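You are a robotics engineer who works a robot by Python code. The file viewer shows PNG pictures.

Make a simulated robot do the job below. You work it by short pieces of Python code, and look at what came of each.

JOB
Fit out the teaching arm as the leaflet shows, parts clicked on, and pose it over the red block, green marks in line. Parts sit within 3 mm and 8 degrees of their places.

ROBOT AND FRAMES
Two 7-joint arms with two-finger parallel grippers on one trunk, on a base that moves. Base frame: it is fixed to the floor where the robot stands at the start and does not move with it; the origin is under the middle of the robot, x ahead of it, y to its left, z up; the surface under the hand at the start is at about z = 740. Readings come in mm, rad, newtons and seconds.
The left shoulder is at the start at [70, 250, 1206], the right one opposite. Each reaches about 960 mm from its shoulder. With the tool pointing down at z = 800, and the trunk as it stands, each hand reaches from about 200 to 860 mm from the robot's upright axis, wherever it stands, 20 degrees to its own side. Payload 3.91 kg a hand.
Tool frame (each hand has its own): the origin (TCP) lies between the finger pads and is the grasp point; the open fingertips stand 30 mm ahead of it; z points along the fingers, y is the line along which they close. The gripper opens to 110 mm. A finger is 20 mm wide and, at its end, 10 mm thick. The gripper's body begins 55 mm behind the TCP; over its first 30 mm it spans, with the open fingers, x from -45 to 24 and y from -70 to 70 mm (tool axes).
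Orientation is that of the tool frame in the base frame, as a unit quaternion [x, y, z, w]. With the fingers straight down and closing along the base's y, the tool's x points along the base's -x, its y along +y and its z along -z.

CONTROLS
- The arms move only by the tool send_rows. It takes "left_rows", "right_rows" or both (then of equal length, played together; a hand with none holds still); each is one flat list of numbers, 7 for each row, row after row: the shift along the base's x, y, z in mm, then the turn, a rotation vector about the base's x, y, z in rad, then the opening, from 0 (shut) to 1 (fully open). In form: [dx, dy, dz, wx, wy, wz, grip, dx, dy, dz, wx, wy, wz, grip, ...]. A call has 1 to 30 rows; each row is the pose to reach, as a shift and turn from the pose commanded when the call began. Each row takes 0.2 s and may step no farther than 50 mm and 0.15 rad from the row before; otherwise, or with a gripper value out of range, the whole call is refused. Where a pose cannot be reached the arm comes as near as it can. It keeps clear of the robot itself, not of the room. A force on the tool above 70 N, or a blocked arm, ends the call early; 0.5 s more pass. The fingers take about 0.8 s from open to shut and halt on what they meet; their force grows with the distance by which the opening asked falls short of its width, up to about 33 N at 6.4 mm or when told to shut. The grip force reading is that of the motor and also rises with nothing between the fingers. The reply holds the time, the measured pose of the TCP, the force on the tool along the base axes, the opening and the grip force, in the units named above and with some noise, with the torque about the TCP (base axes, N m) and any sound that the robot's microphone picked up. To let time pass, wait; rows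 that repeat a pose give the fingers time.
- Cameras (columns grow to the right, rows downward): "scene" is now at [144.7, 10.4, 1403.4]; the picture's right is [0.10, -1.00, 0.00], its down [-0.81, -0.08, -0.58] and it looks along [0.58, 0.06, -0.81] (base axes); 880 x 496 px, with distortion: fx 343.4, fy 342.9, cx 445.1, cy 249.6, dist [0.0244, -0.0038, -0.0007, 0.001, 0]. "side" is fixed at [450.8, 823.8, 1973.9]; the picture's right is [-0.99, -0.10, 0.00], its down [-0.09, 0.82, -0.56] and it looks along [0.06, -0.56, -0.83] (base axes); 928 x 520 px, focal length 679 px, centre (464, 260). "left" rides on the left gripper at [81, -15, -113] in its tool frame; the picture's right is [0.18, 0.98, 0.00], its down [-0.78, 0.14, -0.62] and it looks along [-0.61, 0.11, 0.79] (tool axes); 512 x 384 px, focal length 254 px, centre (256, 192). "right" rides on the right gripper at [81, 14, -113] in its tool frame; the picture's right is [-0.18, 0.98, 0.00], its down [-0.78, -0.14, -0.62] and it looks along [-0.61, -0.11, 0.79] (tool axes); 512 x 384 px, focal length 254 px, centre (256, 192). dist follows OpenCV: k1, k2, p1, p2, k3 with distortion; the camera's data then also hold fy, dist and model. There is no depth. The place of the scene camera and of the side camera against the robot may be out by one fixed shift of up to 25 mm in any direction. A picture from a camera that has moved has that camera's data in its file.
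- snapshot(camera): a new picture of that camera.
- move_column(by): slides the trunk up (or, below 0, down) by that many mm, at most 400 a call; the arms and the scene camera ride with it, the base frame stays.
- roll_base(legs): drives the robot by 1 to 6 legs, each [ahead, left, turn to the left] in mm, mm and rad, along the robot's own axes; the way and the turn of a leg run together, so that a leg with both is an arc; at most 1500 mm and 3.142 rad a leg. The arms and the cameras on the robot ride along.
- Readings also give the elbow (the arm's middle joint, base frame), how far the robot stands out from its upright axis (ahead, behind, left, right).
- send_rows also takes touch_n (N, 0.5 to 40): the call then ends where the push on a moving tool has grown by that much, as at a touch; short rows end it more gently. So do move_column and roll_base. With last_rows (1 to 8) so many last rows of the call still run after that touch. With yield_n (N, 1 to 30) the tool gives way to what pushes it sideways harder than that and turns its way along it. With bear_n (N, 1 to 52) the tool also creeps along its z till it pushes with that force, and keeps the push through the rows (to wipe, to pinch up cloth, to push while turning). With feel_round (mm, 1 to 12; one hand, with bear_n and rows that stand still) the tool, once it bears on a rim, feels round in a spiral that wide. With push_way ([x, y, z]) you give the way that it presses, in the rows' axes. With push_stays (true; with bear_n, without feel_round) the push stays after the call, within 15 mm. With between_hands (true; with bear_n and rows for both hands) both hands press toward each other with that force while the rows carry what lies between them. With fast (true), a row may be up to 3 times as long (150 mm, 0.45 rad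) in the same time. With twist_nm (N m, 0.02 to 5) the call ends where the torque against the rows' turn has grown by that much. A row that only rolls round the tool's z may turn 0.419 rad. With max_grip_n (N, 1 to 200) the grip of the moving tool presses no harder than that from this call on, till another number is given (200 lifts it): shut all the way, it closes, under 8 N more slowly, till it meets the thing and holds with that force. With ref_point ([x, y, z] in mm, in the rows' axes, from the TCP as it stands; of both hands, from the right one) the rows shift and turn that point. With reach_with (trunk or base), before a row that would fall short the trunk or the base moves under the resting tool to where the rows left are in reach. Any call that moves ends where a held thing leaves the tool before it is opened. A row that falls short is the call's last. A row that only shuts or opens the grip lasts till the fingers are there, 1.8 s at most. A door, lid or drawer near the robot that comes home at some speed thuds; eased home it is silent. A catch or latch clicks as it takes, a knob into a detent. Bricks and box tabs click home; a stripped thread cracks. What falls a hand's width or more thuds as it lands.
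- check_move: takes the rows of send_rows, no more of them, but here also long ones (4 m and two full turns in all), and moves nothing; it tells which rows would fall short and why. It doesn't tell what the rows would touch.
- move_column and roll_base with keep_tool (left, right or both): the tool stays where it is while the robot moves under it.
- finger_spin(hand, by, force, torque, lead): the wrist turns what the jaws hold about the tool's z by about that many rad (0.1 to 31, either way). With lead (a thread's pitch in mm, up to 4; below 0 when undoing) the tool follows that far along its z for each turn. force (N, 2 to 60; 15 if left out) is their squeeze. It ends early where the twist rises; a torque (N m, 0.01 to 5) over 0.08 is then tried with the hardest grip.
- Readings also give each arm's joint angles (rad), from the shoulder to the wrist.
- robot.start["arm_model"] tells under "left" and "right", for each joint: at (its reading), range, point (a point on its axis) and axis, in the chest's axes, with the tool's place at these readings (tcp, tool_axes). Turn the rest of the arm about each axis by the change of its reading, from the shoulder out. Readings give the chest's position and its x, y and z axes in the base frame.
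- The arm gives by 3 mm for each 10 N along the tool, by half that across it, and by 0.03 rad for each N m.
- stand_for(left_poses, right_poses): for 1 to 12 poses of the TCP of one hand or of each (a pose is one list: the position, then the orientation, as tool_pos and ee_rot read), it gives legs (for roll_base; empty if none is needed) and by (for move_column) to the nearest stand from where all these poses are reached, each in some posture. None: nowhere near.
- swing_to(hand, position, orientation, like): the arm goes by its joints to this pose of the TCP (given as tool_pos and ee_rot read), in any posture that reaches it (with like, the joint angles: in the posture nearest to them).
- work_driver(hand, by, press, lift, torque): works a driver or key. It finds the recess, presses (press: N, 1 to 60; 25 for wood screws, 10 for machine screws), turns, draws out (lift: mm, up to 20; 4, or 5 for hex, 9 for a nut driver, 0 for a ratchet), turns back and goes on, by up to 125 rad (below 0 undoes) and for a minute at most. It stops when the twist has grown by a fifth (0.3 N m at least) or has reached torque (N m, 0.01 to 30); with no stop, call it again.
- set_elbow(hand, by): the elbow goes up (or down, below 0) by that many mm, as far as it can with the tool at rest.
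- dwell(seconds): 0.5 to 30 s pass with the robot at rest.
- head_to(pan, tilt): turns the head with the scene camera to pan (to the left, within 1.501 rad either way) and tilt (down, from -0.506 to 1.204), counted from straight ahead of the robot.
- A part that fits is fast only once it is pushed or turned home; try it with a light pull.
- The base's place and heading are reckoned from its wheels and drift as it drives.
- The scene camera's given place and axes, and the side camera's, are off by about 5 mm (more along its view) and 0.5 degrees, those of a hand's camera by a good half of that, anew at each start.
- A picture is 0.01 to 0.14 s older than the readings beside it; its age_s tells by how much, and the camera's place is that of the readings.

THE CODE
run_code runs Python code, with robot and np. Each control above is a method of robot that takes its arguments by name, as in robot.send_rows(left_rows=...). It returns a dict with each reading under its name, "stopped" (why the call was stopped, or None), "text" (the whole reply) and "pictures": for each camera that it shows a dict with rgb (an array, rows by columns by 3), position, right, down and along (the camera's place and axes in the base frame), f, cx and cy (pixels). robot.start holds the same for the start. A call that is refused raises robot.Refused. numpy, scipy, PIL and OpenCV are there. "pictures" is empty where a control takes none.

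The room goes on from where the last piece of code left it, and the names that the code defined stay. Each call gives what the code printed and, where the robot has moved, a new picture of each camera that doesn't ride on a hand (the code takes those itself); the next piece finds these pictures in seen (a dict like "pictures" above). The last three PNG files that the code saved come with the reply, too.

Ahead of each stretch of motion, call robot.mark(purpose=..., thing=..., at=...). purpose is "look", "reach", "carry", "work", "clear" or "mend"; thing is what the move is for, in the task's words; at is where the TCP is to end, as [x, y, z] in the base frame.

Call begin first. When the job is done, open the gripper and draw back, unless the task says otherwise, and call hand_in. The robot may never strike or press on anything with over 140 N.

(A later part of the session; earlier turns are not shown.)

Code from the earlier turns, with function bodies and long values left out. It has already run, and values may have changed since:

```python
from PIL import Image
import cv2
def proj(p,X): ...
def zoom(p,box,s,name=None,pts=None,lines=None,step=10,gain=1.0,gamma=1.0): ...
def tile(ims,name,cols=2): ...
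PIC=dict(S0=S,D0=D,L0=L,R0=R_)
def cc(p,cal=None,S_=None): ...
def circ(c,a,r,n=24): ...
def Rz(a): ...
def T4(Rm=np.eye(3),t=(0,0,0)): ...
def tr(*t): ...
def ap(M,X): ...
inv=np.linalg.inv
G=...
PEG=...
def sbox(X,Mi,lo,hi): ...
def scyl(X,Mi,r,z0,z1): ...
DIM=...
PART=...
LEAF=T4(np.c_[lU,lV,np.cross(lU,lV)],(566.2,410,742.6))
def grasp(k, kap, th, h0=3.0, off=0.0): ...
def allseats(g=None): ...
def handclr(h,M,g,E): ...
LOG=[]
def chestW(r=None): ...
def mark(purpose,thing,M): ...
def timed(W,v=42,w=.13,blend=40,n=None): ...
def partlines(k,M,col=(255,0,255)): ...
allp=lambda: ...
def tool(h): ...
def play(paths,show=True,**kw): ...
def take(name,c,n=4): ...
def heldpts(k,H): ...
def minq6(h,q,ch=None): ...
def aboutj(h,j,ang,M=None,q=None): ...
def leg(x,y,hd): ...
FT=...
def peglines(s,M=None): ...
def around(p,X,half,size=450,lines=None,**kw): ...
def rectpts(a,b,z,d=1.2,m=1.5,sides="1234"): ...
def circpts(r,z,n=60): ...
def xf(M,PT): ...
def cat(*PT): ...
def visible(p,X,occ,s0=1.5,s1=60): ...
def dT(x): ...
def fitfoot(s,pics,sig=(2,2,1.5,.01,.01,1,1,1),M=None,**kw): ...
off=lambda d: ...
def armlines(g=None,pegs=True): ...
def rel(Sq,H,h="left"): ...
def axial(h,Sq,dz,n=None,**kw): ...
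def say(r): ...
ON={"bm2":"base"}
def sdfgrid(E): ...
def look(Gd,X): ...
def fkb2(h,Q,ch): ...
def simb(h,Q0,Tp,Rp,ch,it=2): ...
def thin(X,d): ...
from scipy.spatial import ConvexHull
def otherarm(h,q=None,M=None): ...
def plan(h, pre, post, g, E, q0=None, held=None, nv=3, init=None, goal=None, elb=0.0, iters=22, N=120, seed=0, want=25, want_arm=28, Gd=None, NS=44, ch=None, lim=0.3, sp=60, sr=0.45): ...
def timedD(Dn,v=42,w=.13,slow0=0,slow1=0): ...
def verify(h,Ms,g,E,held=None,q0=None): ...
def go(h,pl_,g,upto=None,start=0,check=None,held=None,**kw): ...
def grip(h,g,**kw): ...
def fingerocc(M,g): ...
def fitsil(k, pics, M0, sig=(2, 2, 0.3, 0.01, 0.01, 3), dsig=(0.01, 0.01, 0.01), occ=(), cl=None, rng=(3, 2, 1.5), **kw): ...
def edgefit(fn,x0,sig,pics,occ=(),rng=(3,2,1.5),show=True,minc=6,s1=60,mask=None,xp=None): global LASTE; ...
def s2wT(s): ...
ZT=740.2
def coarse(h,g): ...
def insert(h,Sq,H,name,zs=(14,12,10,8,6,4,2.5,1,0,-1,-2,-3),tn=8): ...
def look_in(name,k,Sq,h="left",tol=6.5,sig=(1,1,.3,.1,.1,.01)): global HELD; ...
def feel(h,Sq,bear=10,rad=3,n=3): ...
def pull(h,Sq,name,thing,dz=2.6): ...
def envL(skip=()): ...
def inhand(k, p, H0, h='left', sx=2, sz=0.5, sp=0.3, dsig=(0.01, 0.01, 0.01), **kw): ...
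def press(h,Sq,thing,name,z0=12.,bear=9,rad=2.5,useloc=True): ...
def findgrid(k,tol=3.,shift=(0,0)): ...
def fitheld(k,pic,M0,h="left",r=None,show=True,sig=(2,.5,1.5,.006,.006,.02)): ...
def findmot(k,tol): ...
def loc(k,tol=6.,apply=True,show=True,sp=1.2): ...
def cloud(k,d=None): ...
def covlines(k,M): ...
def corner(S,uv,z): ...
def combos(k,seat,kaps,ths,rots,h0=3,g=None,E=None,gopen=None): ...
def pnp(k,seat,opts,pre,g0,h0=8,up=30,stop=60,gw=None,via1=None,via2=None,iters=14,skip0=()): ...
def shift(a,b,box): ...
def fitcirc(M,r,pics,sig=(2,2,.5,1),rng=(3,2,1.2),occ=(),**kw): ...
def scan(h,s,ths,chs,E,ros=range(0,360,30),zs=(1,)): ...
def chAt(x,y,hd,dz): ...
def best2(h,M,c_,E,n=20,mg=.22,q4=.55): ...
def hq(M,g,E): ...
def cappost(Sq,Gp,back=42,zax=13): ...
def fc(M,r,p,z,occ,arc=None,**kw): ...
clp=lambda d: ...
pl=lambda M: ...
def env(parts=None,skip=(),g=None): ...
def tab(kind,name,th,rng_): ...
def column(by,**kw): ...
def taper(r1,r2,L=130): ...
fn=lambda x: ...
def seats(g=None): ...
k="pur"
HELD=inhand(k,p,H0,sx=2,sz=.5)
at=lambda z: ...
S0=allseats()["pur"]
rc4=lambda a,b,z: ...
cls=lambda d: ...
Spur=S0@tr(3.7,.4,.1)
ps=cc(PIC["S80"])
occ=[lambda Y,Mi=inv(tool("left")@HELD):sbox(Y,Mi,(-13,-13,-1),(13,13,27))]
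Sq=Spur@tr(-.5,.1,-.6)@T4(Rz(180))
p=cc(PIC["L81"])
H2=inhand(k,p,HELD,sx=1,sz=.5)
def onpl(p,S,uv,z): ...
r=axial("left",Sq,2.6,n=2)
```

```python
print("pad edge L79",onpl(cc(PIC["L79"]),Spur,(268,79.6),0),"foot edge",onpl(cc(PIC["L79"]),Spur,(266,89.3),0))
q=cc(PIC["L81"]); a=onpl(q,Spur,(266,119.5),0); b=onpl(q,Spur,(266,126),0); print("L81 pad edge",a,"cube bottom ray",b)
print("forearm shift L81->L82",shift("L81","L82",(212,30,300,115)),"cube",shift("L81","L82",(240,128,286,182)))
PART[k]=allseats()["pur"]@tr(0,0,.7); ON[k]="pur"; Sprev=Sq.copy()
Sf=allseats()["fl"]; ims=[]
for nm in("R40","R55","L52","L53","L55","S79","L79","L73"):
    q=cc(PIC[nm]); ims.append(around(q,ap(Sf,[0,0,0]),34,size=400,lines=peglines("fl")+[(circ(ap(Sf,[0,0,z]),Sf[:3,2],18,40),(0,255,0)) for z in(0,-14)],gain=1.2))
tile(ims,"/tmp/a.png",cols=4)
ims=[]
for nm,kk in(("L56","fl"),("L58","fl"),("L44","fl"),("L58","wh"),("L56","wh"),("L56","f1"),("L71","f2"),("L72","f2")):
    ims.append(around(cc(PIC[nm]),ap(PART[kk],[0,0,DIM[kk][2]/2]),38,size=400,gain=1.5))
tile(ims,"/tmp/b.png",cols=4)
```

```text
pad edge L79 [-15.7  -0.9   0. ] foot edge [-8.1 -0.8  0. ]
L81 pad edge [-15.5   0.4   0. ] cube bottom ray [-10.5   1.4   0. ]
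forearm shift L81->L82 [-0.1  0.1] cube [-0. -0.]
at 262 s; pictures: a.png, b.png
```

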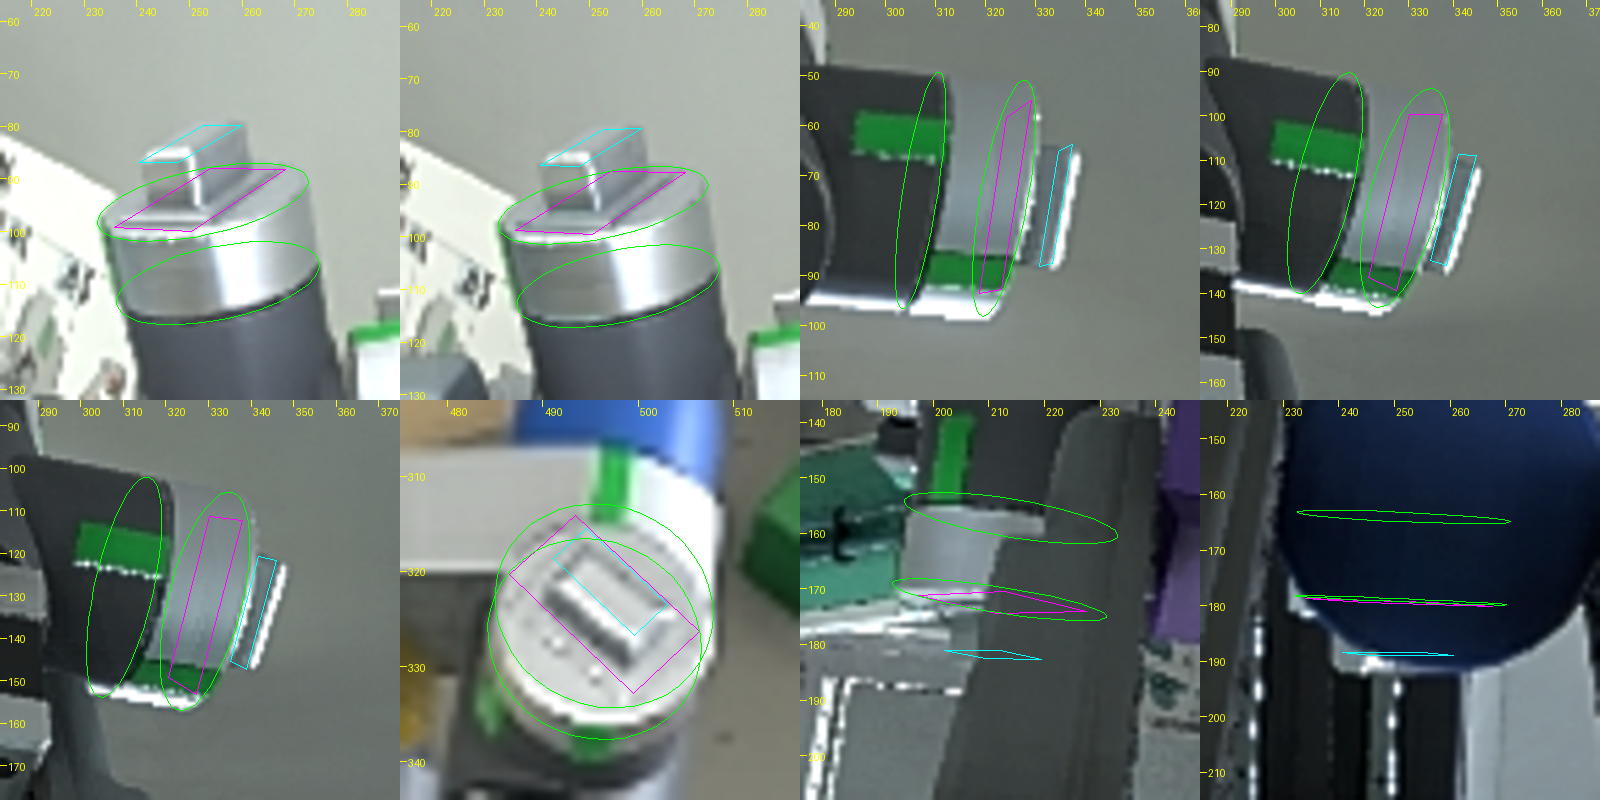

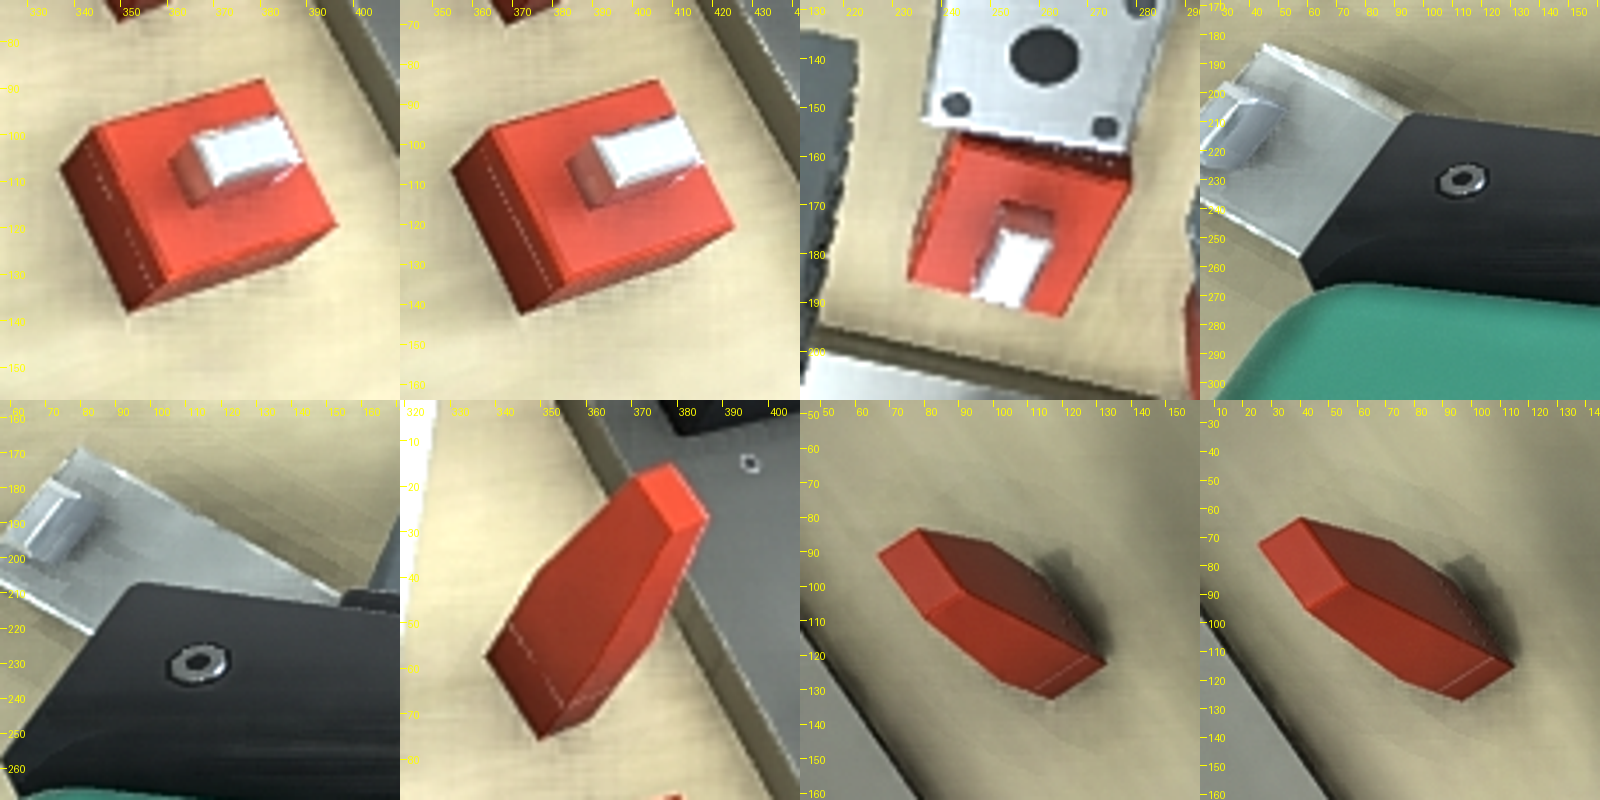

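```python
def fingerverts(x):
    a,b,h1,a2,b2,h2,ox,oy=x; V=np.array(rc4(a,b,0)+rc4(a,b,h1)+rc4(a2,b2,h2),float); V[8:,:2]+=[ox,oy]; return V
def fingerlines(M,x,col=(0,255,0)):
    V=ap(M,fingerverts(x)); return [(V[[i,i+1,i+3,i+2,i]],col) for i in(0,4,8)]+[(V[[j,j+4,j+8]],col) for j in range(4)]
def fitfinger(pics,M0,sh0,ssig=(1,1,4,2,2,2,2,2),psig=(4,4,.3,.01,.01,8),rng=(5,3,2,1.5),occ=(),persig=.5):
    n=len(pics); x=np.zeros(14+3*n); sig=list(psig)+list(ssig)+[persig]*(3*n)
    for rr in rng:
        ed=[]
        for ip,p in enumerate(pics):
            q=proj(p,ap(M0@dT(x),fingerverts(sh0+x[6:14]))+x[14+3*ip:17+3*ip]); v=ConvexHull(q).vertices
            for a_,b_ in zip(v,np.roll(v,-1)):
                m=int(np.linalg.norm(q[a_]-q[b_])/1.2)
                if m>4: ed+=[(a_,b_,s,ip) for s in np.linspace(0,1,m+2)[2:-2]]
            for a_,b_ in((8,9),(9,11),(11,10),(10,8)): ed+=[(a_,b_,s,ip) for s in np.linspace(.2,.8,6)]
        ed=np.array(ed); ia,ib,s_,ip=ed[:,0].astype(int),ed[:,1].astype(int),ed[:,2:3],ed[:,3].astype(int); ids=[id(p) for p in pics]
        def fn(x):
            C=ap(M0@dT(x),fingerverts(sh0+x[6:14])); t=C[ib]-C[ia]; return C[ia]+t*s_+x[14:].reshape(-1,3)[ip],t/np.linalg.norm(t,axis=1)[:,None]
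        x=edgefit(fn,x,sig,pics,occ,rng=(rr,),mask=lambda p,X:ip==ids.index(id(p)),show=rr==rng[-1],minc=5)
    return M0@dT(x),sh0+x[6:14]
sh0=np.array([22,14,18,13,9,44,0,0.])
ims=[]; FS={}
for kk,nms in(("f2",("L71","L72","L77","L63")),("f1",("L56","L57","L58"))):
    pics=[cc(PIC[n_]) for n_ in nms]; M,sh=fitfinger(pics,PART[kk],sh0); FS[kk]=(M,sh); print(kk,M[:3,3],np.degrees(np.arctan2(M[1,0],M[0,0])),sh)
    ims+=[around(q,ap(M,[0,0,22]),32,size=400,gain=1.5,lines=fingerlines(M,sh)) for q in pics]
tile(ims,"/tmp/a.png",cols=4)
```

```text
edge [-0.75, 2.04, 0.08, 0.0, 0.0, -12.51, -0.44, -0.15, 4.14, -1.33, -1.4, 0.9, 0.7, 0.47, 0.14, 0.21, 0.01, 0.01, 0.13, 0.15, -0.27, -0.23, 0.17, 0.09, -0.13, -0.1] +- [0.39, 0.27, 0.26, 0.01, 0.01, 0.61, 0.32, 0.19, 0.74, 0.2, 0.17, 1.31, 0.81, 0.45, 0.28, 0.36, 0.45, 0.28, 0.37, 0.42, 0.34, 0.45, 0.38, 0.32, 0.48, 0.49] n [143, 183, 47, 32] med 0.07
f2 [772.  234.1 740.3] 82.49235943702033 [21.6 13.9 22.1 11.7  7.6 44.9  0.7  0.5]
edge [0.01, 1.42, -0.02, 0.0, -0.0, 2.69, -0.5, -0.15, 4.12, -0.72, -0.75, 0.84, 0.3, -0.99, -0.01, -0.23, 0.21, -0.32, -0.06, -0.12, 0.33, 0.31, -0.13] +- [0.38, 0.55, 0.3, 0.01, 0.01, 1.15, 0.21, 0.44, 0.71, 0.26, 0.27, 0.96, 0.65, 1.34, 0.33, 0.4, 0.39, 0.32, 0.4, 0.36, 0.32, 0.4, 0.36] n [140, 149, 148] med 0.08
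f1 [496.1 -48.1 740.2] -0.3123532665735787 [21.5 13.9 22.1 12.3  8.2 44.8  0.3 -1. ]
at 262 s; pictures: a.png
```

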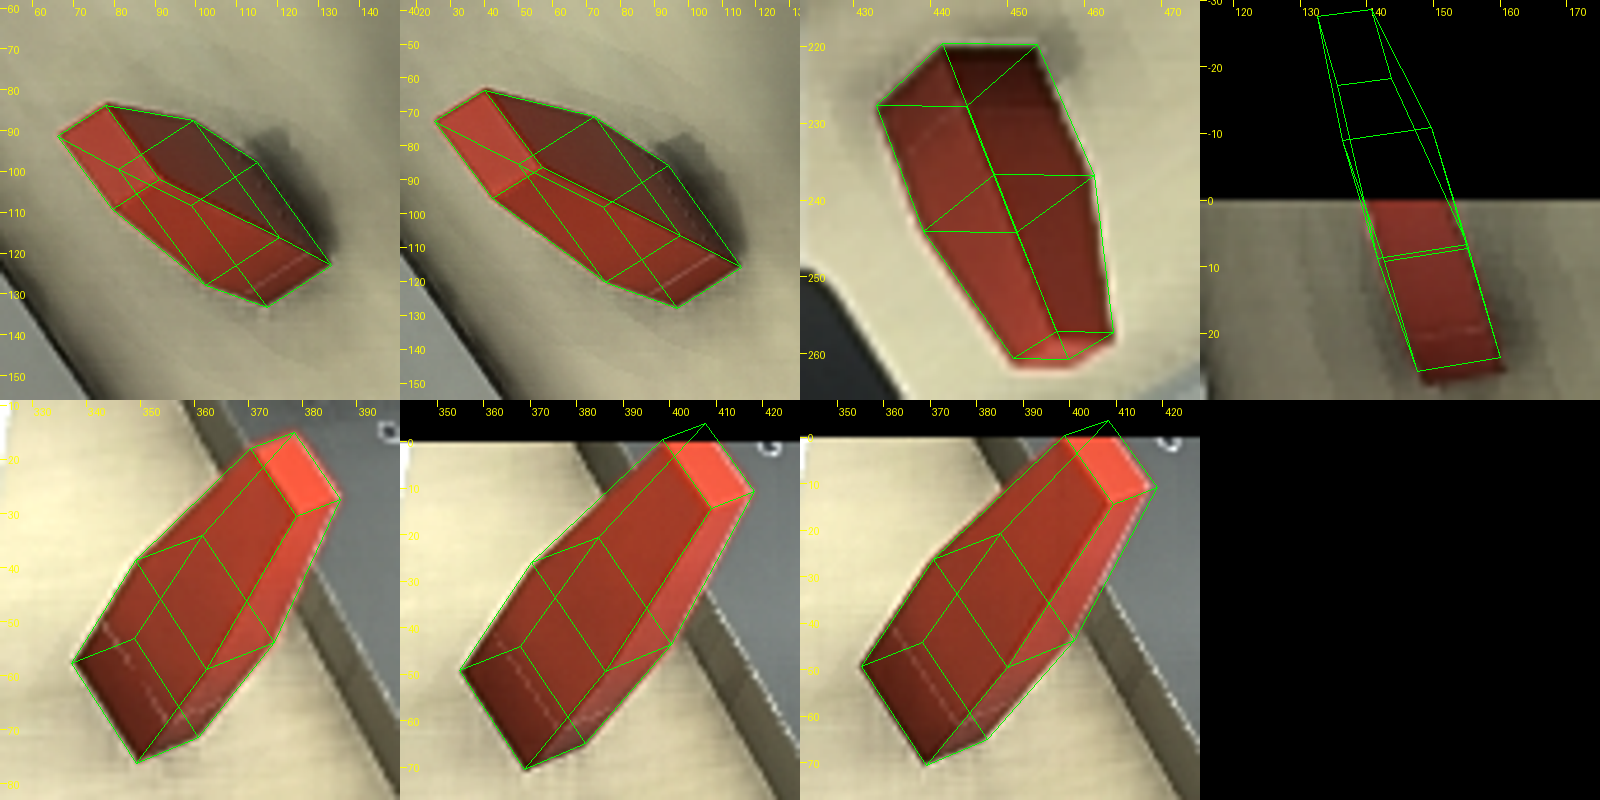

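```python
for kk in("f1","f2"): PART[kk]=FS[kk][0]; PART[kk][2,3]=ZT; DIM[kk]=(21.6,13.9,45.3)
FSH=np.array([21.6,13.9,22.1,12,7.9,45.2,0,0])
def rectify(p,box,s=6):
    x0,y0,x1,y1=box; xs=np.arange(x0,x1,1/s); ys=np.arange(y1,y0,-1/s); X=np.stack(np.meshgrid(xs,ys),-1).reshape(-1,2); P=ap(LEAF,np.c_[X,np.zeros(len(X))])
    q=proj(p,P)-.5; im=cv2.remap(p["rgb"],q[:,0].reshape(len(ys),-1).astype(np.float32),q[:,1].reshape(len(ys),-1).astype(np.float32),cv2.INTER_CUBIC); return Image.fromarray(im)
print(LEAF.round(2))
rows=[]
for nm,q in PIC.items():
    if nm=="_t": continue
    q=cc(q); c=ap(inv(LEAF),q["position"])
    if c[2]<20: continue
    v=[]
    for X in((50,45),(130,45),(210,45),(350,45),(290,130),(375,130)):
        P=ap(LEAF,[X[0],X[1],0]); z=(P-q["position"])@q["along"]; u,w=proj(q,P)[0]; H_,W_=q["rgb"].shape[:2]
        ok=z>30 and 0<u<W_ and 0<w<H_ and (q["cam"] not in("left","right") or w<215 or u>470 or u<45)
        v.append(round(q["f"]/z*abs(c[2])/np.linalg.norm(P-q["position"]),2) if ok else 0)
    if max(v)>.6: print(nm,v)
rectify(cc(PIC["S79"]),(0,0,421,302),3).save("/tmp/a.png")
```

```text
[[ -0.2   0.5  -0.8 566.2]
 [ -1.   -0.1   0.1 410. ]
 [  0.    0.9   0.5 742.6]
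 [  0.    0.    0.    1. ]]
L0 [np.float64(0.54), np.float64(0.56), np.float64(0.56), 0, np.float64(0.67), 0]
L2 [np.float64(1.06), np.float64(1.0), np.float64(0.87), np.float64(0.63), 0, 0]
L3 [np.float64(1.51), np.float64(1.41), np.float64(1.17), np.float64(0.75), 0, 0]
L4 [np.float64(1.51), np.float64(1.41), np.float64(1.17), np.float64(0.75), 0, 0]
L6 [np.float64(0.97), np.float64(0.92), np.float64(0.81), np.float64(0.59), 0, np.float64(0.69)]
L7 [0, 0, np.float64(0.81), np.float64(0.87), np.float64(1.21), np.float64(1.21)]
L9 [0, 0, np.float64(0.81), np.float64(0.87), np.float64(1.21), np.float64(1.2)]
L14 [np.float64(1.02), 0, 0, 0, 0, 0]
L44 [0, 0, 0, np.float64(1.52), 0, np.float64(1.77)]
L45 [0, 0, 0, np.float64(1.92), 0, 0]
L56 [0, 0, np.float64(1.49), np.float64(1.32), 0, 0]
L57 [0, 0, 0, np.float64(1.62), 0, 0]
L58 [0, 0, 0, np.float64(1.62), 0, 0]
at 262 s; pictures: a.png
```

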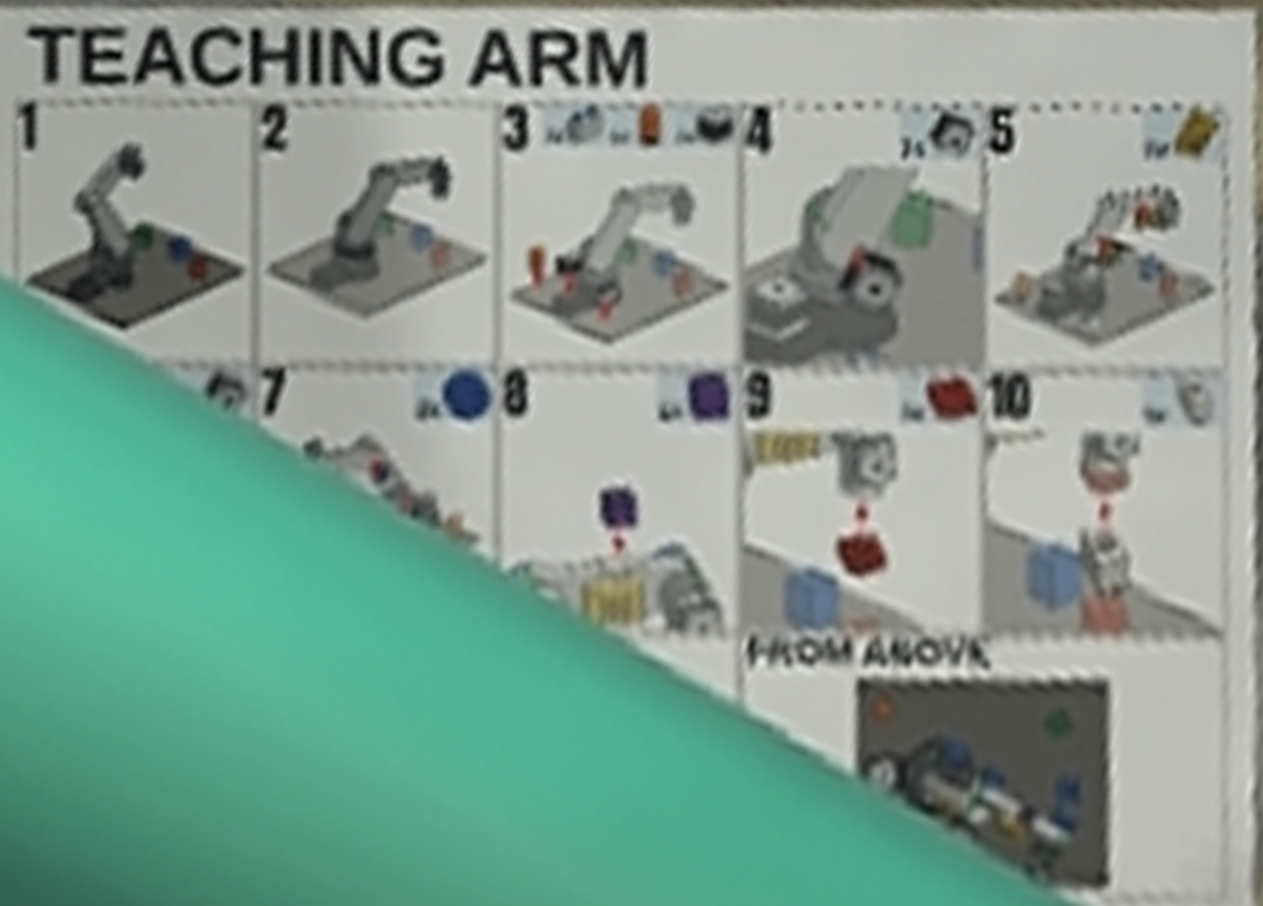

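```python
tile([rectify(cc(PIC["L7"]),(245,85,410,182),5),rectify(cc(PIC["L9"]),(245,85,410,182),5),rectify(cc(PIC["L44"]),(245,85,410,182),5),rectify(cc(PIC["L45"]),(245,85,410,182),5)],"/tmp/a.png",cols=2)
tile([rectify(cc(PIC["L3"]),(0,0,250,92),6),rectify(cc(PIC["L45"]),(250,0,415,92),6)],"/tmp/b.png",cols=1)
```

```text
at 262 s; pictures: a.png, b.png
```

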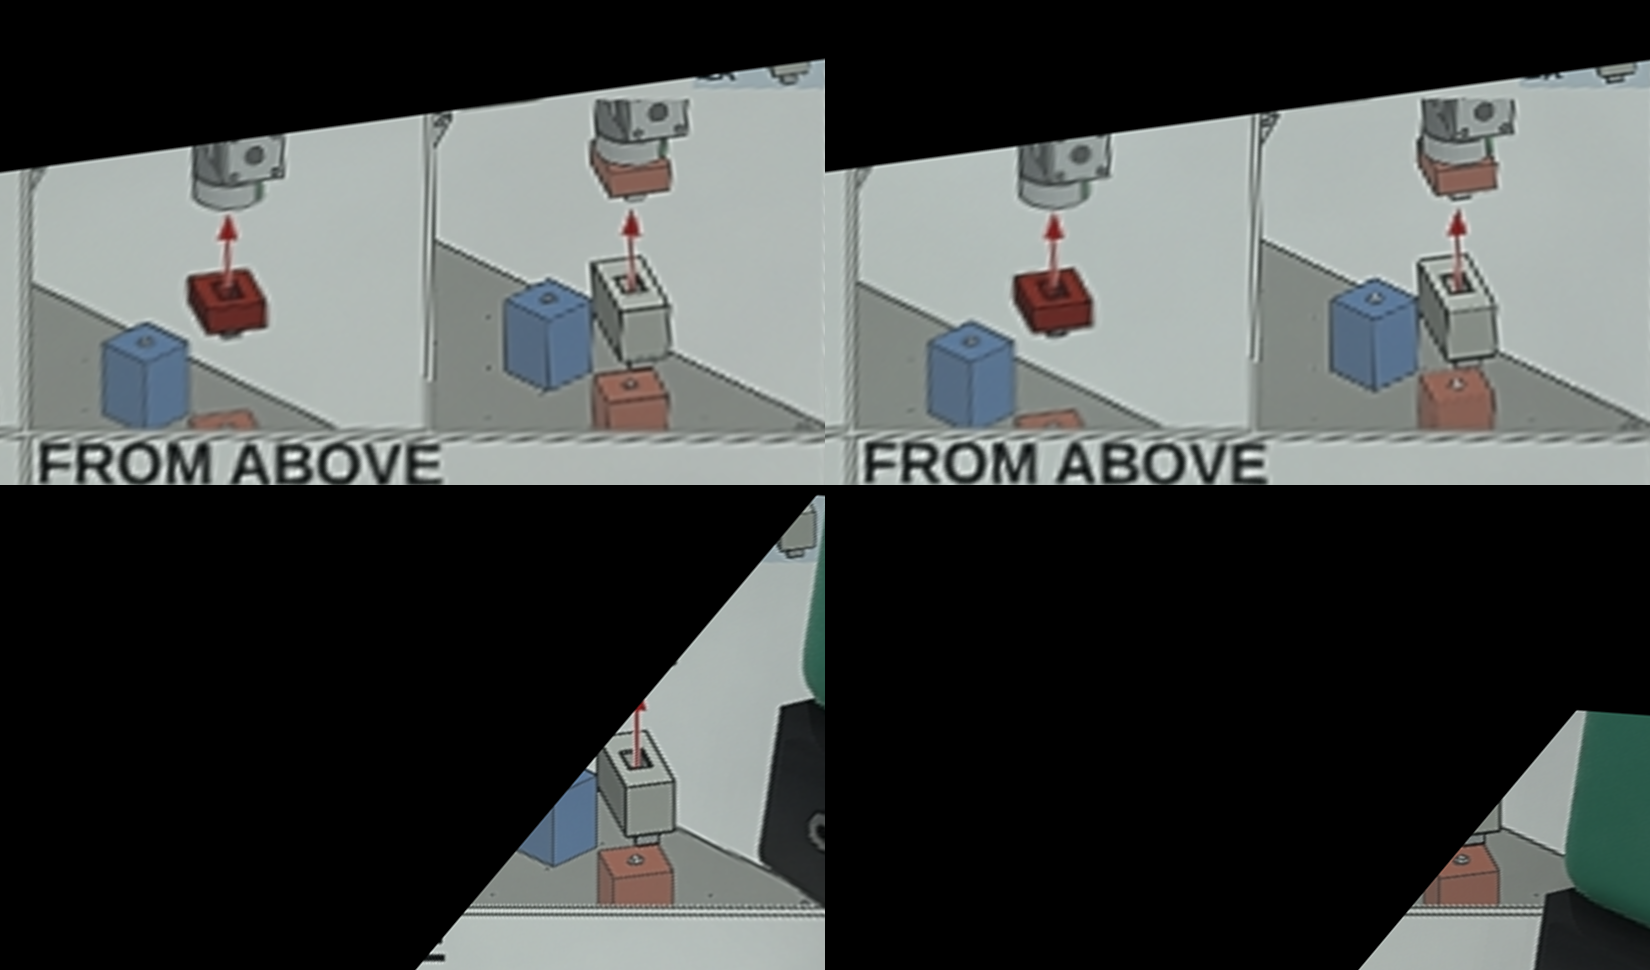

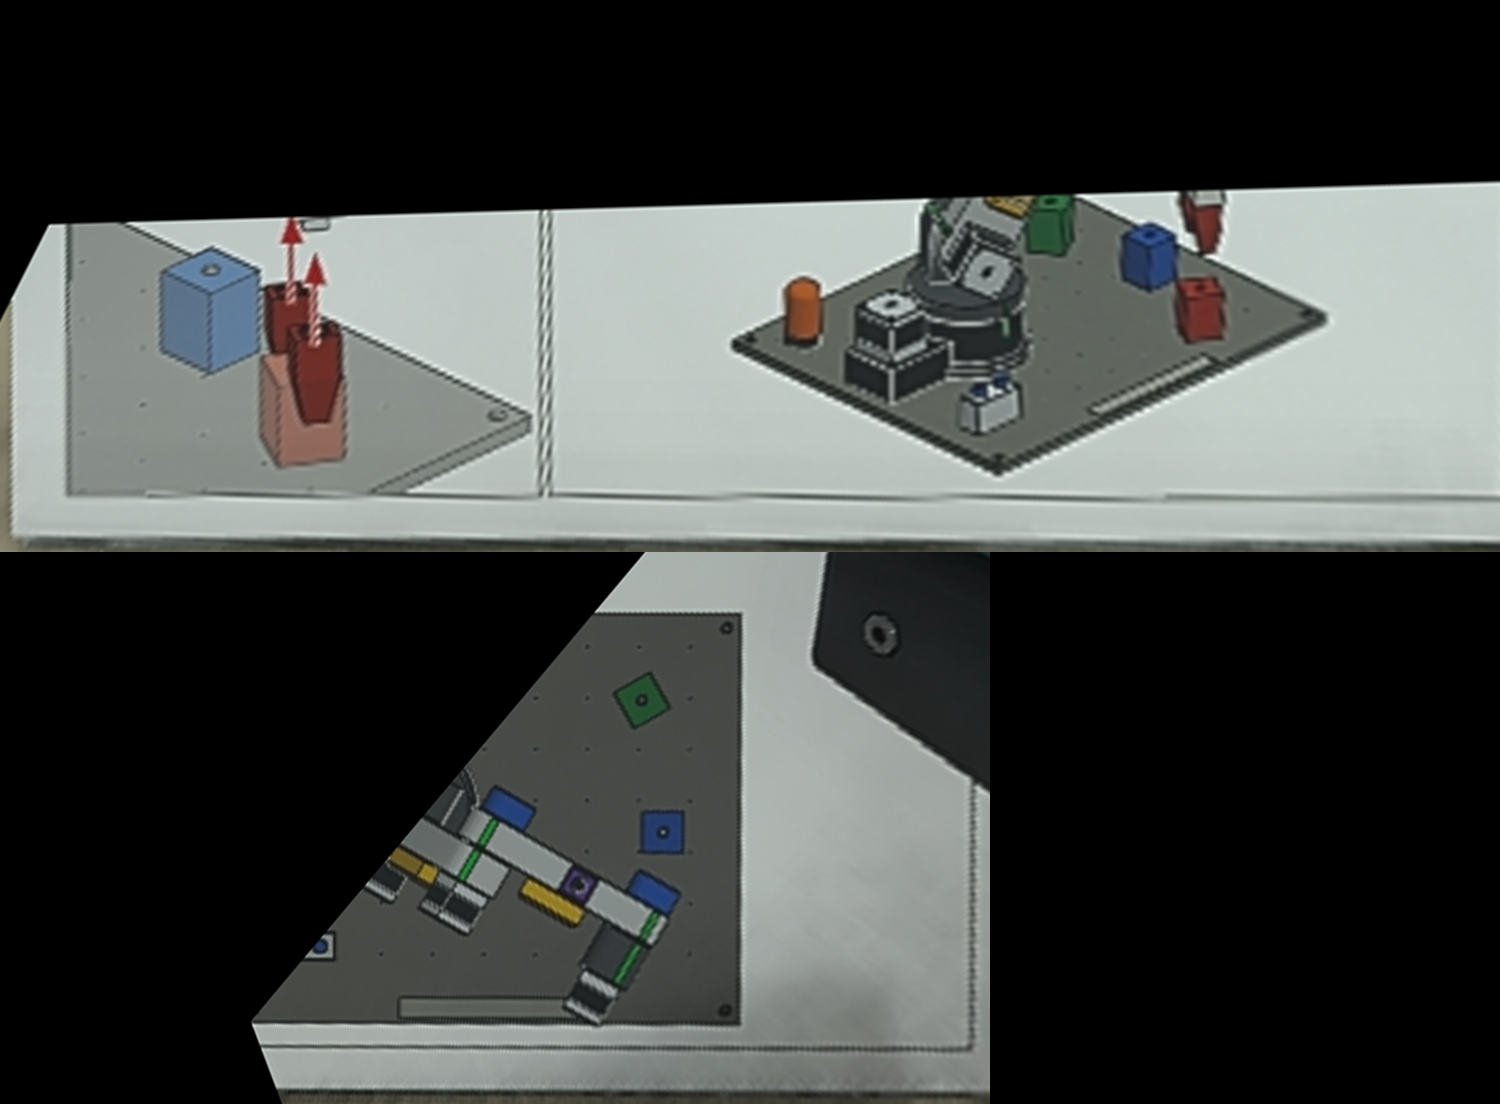

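```python
DIM["tpeg"]=(18,9,10); Sf=allseats()["fl"]
def boxfit(pics,M0,d0,edges="sil+top",psig=(2,2,1,.01,.01,6),dsig=(1.5,1.5,1),rng=(3,2,1.2),ch_=0.,persig=.4,occ=(),minc=5,z0=0.):
    # box (with a top chamfer ch_) by its outline and its top edges
    n=len(pics); x=np.zeros(9+3*n); sig=list(psig)+list(dsig)+[persig]*(3*n); d0=np.array(d0,float)
    vt=lambda d:np.array(rc4(d[0],d[1],z0)+rc4(d[0],d[1],d[2]-ch_-1e-3)+rc4(d[0]-2*ch_,d[1]-2*ch_,d[2]),float)
    for rr in rng:
        ed=[]
        for ip,p in enumerate(pics):
            q=proj(p,ap(M0@dT(x),vt(d0+x[6:9]))+x[9+3*ip:12+3*ip]); v=ConvexHull(q).vertices
            for a_,b_ in zip(v,np.roll(v,-1)):
                m=int(np.linalg.norm(q[a_]-q[b_])/1.2)
                if m>3 and not(z0>0 and a_<4 and b_<4): ed+=[(a_,b_,s,ip) for s in np.linspace(0,1,m+2)[1:-1]]
            if "top" in edges:
                for a_,b_ in((8,9),(9,11),(11,10),(10,8)): ed+=[(a_,b_,s,ip) for s in np.linspace(.15,.85,max(3,int(np.linalg.norm(q[a_]-q[b_])/2.5)))]
        ed=np.array(ed); ia,ib,s_,ip=ed[:,0].astype(int),ed[:,1].astype(int),ed[:,2:3],ed[:,3].astype(int); ids=[id(p) for p in pics]
        def fn(x):
            C=ap(M0@dT(x),vt(d0+x[6:9])); t=C[ib]-C[ia]; return C[ia]+t*s_+x[9:].reshape(-1,3)[ip],t/np.linalg.norm(t,axis=1)[:,None]
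        x=edgefit(fn,x,sig,pics,occ,rng=(rr,),mask=lambda p,X:ip==ids.index(id(p)),show=False,minc=minc)
    M=M0@dT(x); d=d0+x[6:9]; V=ap(M,vt(d)); print("boxfit",x[:6],"dim",d,"n",[int(t[1].sum()) for t in LASTE])
    return M,d,[(V[[i,i+1,i+3,i+2,i]],(0,255,0)) for i in(0,8)]+[(V[[j,j+4,j+8]],(0,255,0)) for j in range(4)]
pics=[cc(PIC[n_]) for n_ in("R40","R55","L52","L53","L55")]
Mt_,d,ln=boxfit(pics,Sf@tr(0,0,.5)@T4(Rz(-5)),(18,9,10),edges="sil",ch_=1.3,z0=2.,occ=[lambda Y,Mi=inv(Sf):scyl(Y,Mi,18,-40,0)],dsig=(2,2,.01)); print((inv(Sf)@Mt_)[:3,3],np.degrees(np.arctan2(*(inv(Sf)@Mt_)[[1,0],0])))
ims=[around(q,Sf[:3,3],25,size=400,lines=ln) for q in pics[1:]]
pics=[cc(PIC[n_]) for n_ in("L56","L57","L58")]
Mf,df,ln=boxfit(pics,PART["fl"],DIM["fl"],rng=(4,2,1.2),psig=(3,3,.2,.01,.01,4)); print(Mf[:3,3],np.degrees(np.arctan2(Mf[1,0],Mf[0,0])))
M2,d2,ln2=boxfit(pics,Mf@tr(0,0,df[2]),(18,9,10),edges="sil",ch_=1.3,z0=1.,psig=(1,1,.01,.01,.01,1),dsig=(2,2,1))
ims+=[around(q,ap(Mf,[0,0,10]),32,size=400,lines=ln+ln2) for q in(pics[0],pics[2])]
nm=[n_ for n_ in PIC if n_[0]=="L" and (lambda q:(lambda uv:(PART["wh"][:3,3]-q["position"])@q["along"]>30 and 20<uv[0]<490 and 10<uv[1]<200)(proj(q,PART["wh"][:3,3])[0]))(cc(PIC[n_]))]; print(nm)
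tile(ims,"/tmp/a.png",cols=3)
```

```text
boxfit [ 0.5  0.5  0.2 -0.   0.   7.7] dim [17.8  9.4 10. ] n [22, 25, 27, 26, 26]
[0.6 0.5 0.7] 2.7480234049369687
boxfit [ 2.  -1.  -0.   0.   0.  -2.2] dim [37.4 31.6 13.8] n [195, 230, 229]
[445.2 -28.1 740.2] 82.21160729762259
boxfit [ 0.4 -0.5 -0.   0.   0.  -0.2] dim [20.   7.1  9.6] n [31, 37, 38]
['L2', 'L3', 'L4', 'L6', 'L59', 'L60', 'L61', 'L62', 'L66', 'L67', 'L68', 'L69']
at 262 s; pictures: a.png
```

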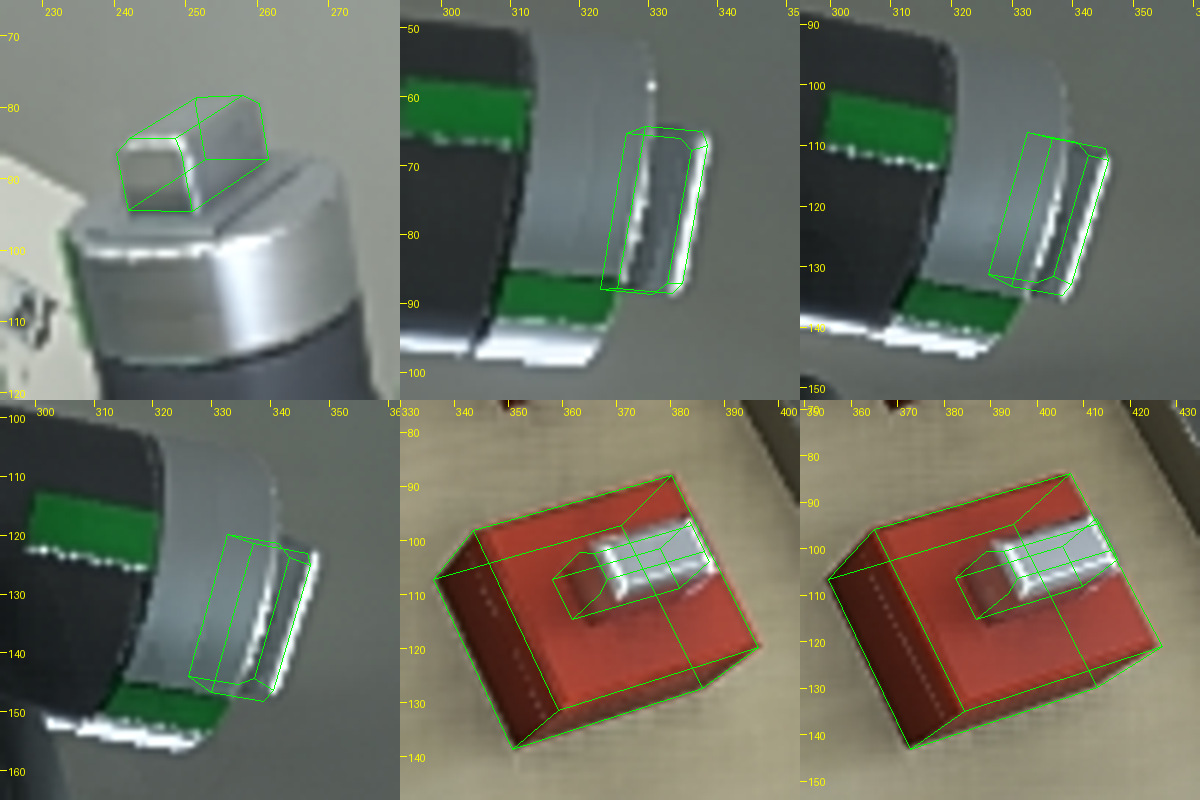

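```python
G.update(wl=50.7,roll=-32.3); PEG["fl"]=PEG["wh"]=(18,9.4); FT["fl"]=FT["wh"]=(26,17.4); DIM["fl"]=(37.5,31.7,14.0); PART["fl"]=Mf; PART["fl"][2,3]=ZT
def allseats(g=None):
    St=seats(g); St["wh"]=St["fl"]@tr(0,0,DIM["fl"][2]+.7); St["fa"]=St["wh"]@tr(21,0,DIM["wh"][2]+.7)@T4(Rz(90)); St["fb"]=St["wh"]@tr(-21,0,DIM["wh"][2]+.7)@T4(Rz(90)); return St
k="fl"; E=envL(skip=(k,)); Gd=sdfgrid(E); ch=chestW(); UP=92; c2=(ch[0]+[0,0,UP],ch[1])
M0=tool("left"); pre=[M0,tr(*(Sprev[:3,2]*35))@M0]; out=[]
Eu=env(skip=(k,)); Eu.update({n_:(lambda X,f=f:f(X-[0,0,UP])) for n_,f in otherarm("left").items()}); Gu=sdfgrid(Eu)
print(np.degrees(np.arctan2(*allseats()["fl"][[1,0],0])))
for kap,th in((90,14),(270,14),(0,14),(180,14)):
    Gp=grasp(k,kap,th,h0=2.5); Mp=PART[k]@Gp; hc=handclr("left",Mp,50 if kap%180 else 43,E); print("pick",kap,hc,end=" ")
    if min(hc[0][0],hc[1][0])<6: print(); continue
    a=plan("left",pre,[tr(0,0,35)@Mp,Mp],50,E,Gd=Gd,iters=20,init=dict(via=[(560,-100,1100),(490,-40,980),(450,-30,870)]))
    for ro in(0,180):
        Sq_=allseats()["fl"]@T4(Rz(ro)); print("   place",ro,np.round((Sq_@Gp)[:3,0],2),end=" ")
        b=plan("left",[tr(0,0,UP)@Mp],[Sq_@tr(0,0,45)@Gp,Sq_@tr(0,0,1)@Gp],38,Eu,Gd=Gu,q0=a["Q"][-1],ch=c2,held=heldpts(k,inv(Gp)),iters=20,init=dict(via=[(440,-50,980),(450,-120,1130),(490,-210,1200)]))
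        out.append((round(a["c"]+b["c"],1),kap,th,ro,a,b))
out.sort(key=lambda o:o[0]); print([o[:4] for o in out])
```

```text
-158.69171680104782
pick 90 ((31.2, 'leaf'), (48.6, 'sw')) {'c': 6.4, 'hand': 21, 'short': 0, 'arm': 49, 'armend': 134, 'self': 120, 'lim': 0.31, 'j': 4, 'err': 1.6, 'Lq': 3.9, 'Lt': 476, 'La': 2.5, 'minq6': 0.01} elbow by 0 q [-0.05, 0.52, -1.28, 1.88, -0.15, -1.39, 1.71]
   place 0 [ 0.3 -0.9 -0.2] {'c': 28.6, 'hand': 27, 'short': 0, 'arm': 121, 'armend': 121, 'self': 63, 'lim': -0.35, 'j': 6, 'err': 0.7, 'Lq': 2.3, 'Lt': 448, 'La': 2.3, 'minq6': 1.39} elbow by 0 q [-0.02, -0.57, -0.51, 1.8, -0.67, -2.24, 2.7]
   place 180 [-0.3  0.9 -0.2] {'c': 4.9, 'hand': 26, 'short': 0, 'arm': 75, 'armend': 86, 'self': 110, 'lim': 0.3, 'j': 6, 'err': 1.3, 'Lq': 2.8, 'Lt': 455, 'La': 1.6, 'minq6': 0.92} elbow by 0 q [0.91, 0.28, -1.55, 2.1, 0.72, -1.62, 1.05]
pick 270 ((24.5, 'f1'), (-2.3, 'leaf')) 
pick 0 ((5.1, 'f1'), (22.3, 'leaf')) 
pick 180 ((5.0, 'f1'), (25.6, 'bm1')) 
[(11.3, 90, 14, 180), (35.0, 90, 14, 0)]
at 262 s; pictures: none, as the robot has not moved
```

```python
_,kap,th,ro,pa,pb=out[0]; Gp=grasp(k,kap,th,h0=2.5); Mp=PART[k]@Gp
pa2=plan("left",pre,[tr(0,0,35)@Mp,Mp],50,E,Gd=Gd,iters=30,want=30,want_arm=45,seed=3,init=dict(via=[(560,-100,1100),(490,-40,980),(450,-30,870)]))
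verify("left",pa2["Ms"][3:-3],50,envL(),q0=pa2["Q"][2]); verify("left",pa["Ms"][3:-3],50,envL(),q0=pa["Q"][2]); print(handclr("left",M0,34,envL(skip=("pur",))))
if pa2["c"]<pa["c"]+2.5: pa=pa2
mark("clear","purple cube",pre[1]); grip("left",34)
mark("reach","red flange",Mp)
r=go("left",pa,(34,50),v=40)
take("L83","left"); loc("L83"); p=cc(PIC["L83"])
Ma,d,ln=boxfit([p],PART[k],DIM[k],rng=(4,2,1.2),psig=(3,3,.2,.01,.01,3),dsig=(.5,.5,.5),persig=.01); print(Ma[:3,3],PART[k][:3,3])
tile([zoom(p,(0,0,512,384),1.3,step=50,lines=allp(),gain=1.2),around(p,ap(Ma,[0,0,10]),34,size=500,lines=ln,gain=1.3)],"/tmp/a.png")
```

```text
{'c': 6.3, 'hand': 21, 'short': 0, 'arm': 50, 'armend': 134, 'self': 120, 'lim': 0.3, 'j': 4, 'err': 1.8, 'Lq': 4.0, 'Lt': 475, 'La': 2.5, 'minq6': 0.0} elbow by 0 q [-0.08, 0.51, -1.25, 1.88, -0.16, -1.39, 1.69]
verify n 43 fing (21.0, 'pur', 0) body (26.8, 'leaf', 13) held None arm 50 15 miss 0.2 q [-0.08, 0.53, -1.24, 2.0, -0.16, -1.48, 1.66]
verify n 43 fing (21.0, 'pur', 0) body (22.2, 'leaf', 14) held None arm 48 16 miss 0.1 q [-0.06, 0.54, -1.27, 2.01, -0.15, -1.48, 1.69]
((11.8, 'fo'), (72.6, 'peg_pur'))
grip left 34.2 0.1 F [0.4, 0.5, 0.9] T [-0.01, 0.01, 0.02] pop None
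t 268.2 stop None {} pos [439.8 -27.5 809.6] err [0.412, 0.002] F [-1.0, 1.4, -0.3] w 50.4 
  q [-0.09, 0.53, -1.24, 1.99, -0.16, -1.48, 1.67] pred [-0.08, 0.53, -1.24, 1.98, -0.15, -1.48, 1.67]
loc L83 n 2 dx [0. 0. 0.] dr [0. 0. 0.] rms 0.0
boxfit [-0.7 -0.  -0.   0.  -0.   0.2] dim [37.1 31.2 13.9] n [233]
[445.1 -28.8 740.2] [445.2 -28.1 740.2]
at 268 s; pictures: scene, side, a.png
```

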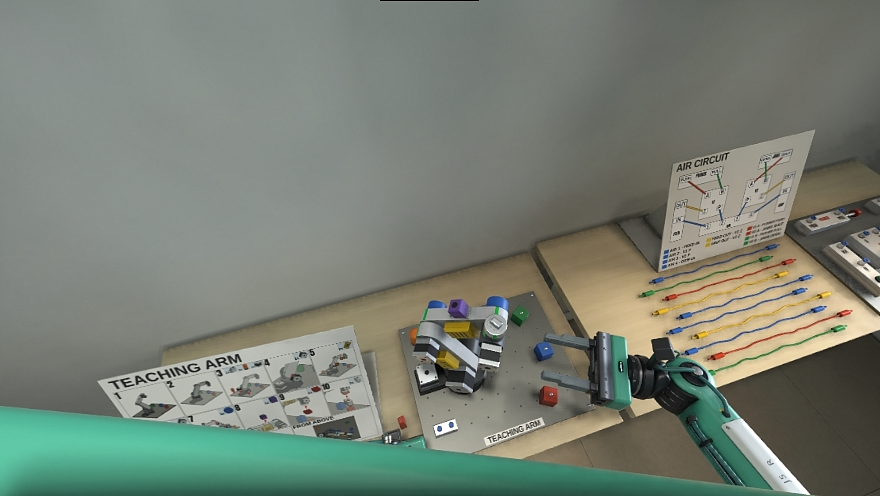

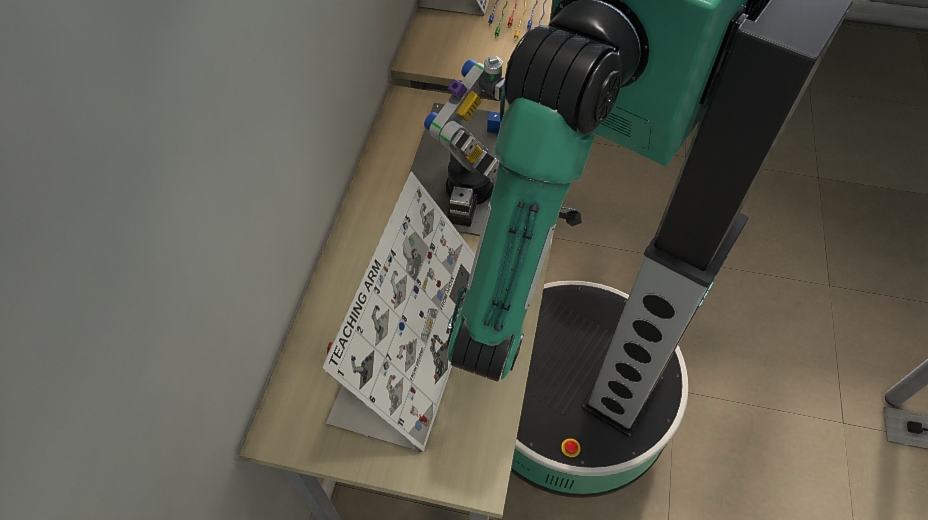

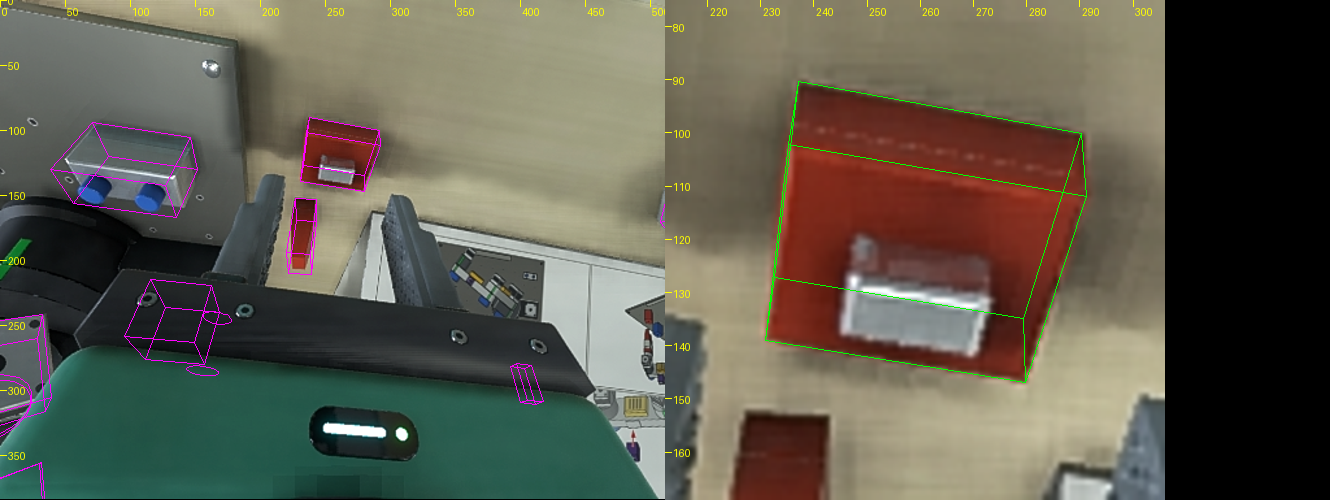

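```python
import re
for i,l in enumerate(LOG):
    m=re.findall(r"[Hh]eard[^\n;]*",l.get("text",""))
    if m: print(i,l["time_s"],[x[:40] for x in m],l["left_wrist_force"])
print(len(LOG)); print(LOG[-3]["text"][:1500] if "pop" in LOG[-3]["text"] else LOG[-2]["text"][:1500])
take("R83","right"); take("S83","scene",n=8); take("D83","side",n=8)
tile([zoom(cc(PIC[n_]),(250,5,320,60),7) for n_ in("R81","R82","R83")]+[around(cc(PIC["S83"]),ap(PART["pur"],[0,0,10]),35,size=490,lines=partlines("pur",PART["pur"])+partlines("y2",PART["y2"])),around(cc(PIC["S83"]),ap(PART["pur"],[0,0,10]),35,size=490),around(cc(PIC["D83"]),ap(PART["pur"],[0,0,10]),35,size=490)],"/tmp/a.png",cols=3)
```

```text
5 16.1 ['heard: click'] [0.2, -1.4, 4.4]
12 34.2 ['heard: snap'] [0.9, -1.2, -3.2]
22 57.6 ['heard: snap'] [1.0, 0.3, -0.8]
30 77.7 ['heard: snap'] [-0.5, -1.6, -3.0]
39 97.0 ['heard: snap'] [-1.8, 0.9, -2.4]
51 123.2 ['heard: snap'] [-1.9, 1.6, 3.7]
61 144.7 ['heard: snap'] [-2.5, 0.9, 0.7]
70 160.7 ['heard: snap'] [-1.6, 0.3, 1.4]
79 180.9 ['heard: snap'] [-2.2, 1.0, 2.7]
88 199.6 ['heard: snap'] [1.8, -1.3, -0.8]
98 218.3 ['heard: snap'] [1.7, -0.8, -0.8]
107 239.9 ['heard: snap'] [1.5, -0.6, -1.2]
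116 261.5 ['heard: snap'] [0.0, 1.6, -0.8]
118 263.1 ['heard: pop'] [0.4, 0.5, 0.9]
120
time_s: 263.1
left_tool_pos: [578.0, -204.7, 1071.0]
left_ee_rot: [0.815, 0.409, -0.367, 0.183]
left_wrist_force: [0.4, 0.5, 0.9]
left_mean force: [0.29, 0.22, 0.58]
left_torque: [-0.01, 0.01, 0.02]
left_grip_width: 34.2
left_grip_force: 0.1
left_joint angles: [0.737, 0.728, -1.229, 2.096, -1.775, 0.901, 2.538]
left_elbow: [711.7, 279.5, 1184.5]
right_tool_pos: [430.8, -345.3, 1010.8]
right_ee_rot: [0.634, 0.316, 0.631, -0.316]
right_wrist_force: [-0.8, 0.2, 0.1]
right_mean force: [0.11, -0.29, -0.08]
right_torque: [-0.01, 0.0, 0.01]
right_grip_width: 56.0
right_grip_force: 0.1
right_joint angles: [-0.346, 0.654, -0.225, 1.899, -0.949, 1.07, -1.792]
right_elbow: [-41.4, -437.4, 1101.6]
left joints allow a turn about the tool's z of: [5.585, -0.524]
trunk travel left (down, up): [-844.0, 96.0]
robot x, y, heading: [217.1, -21.3, -0.513]
stands out: [481.0, 290.0, 580.0, 574.0]
chest position: [219.8, -22.1, 1409.5]
chest axes: [[0.8707, -0.4918, -0.0022], [0.4918, 0.8707, 0.0004], [0.0017, -0.0014, 1.0]]
head pan, tilt: [0.098, 0.946]
heard: pop
at 268 s; pictures: a.png
```

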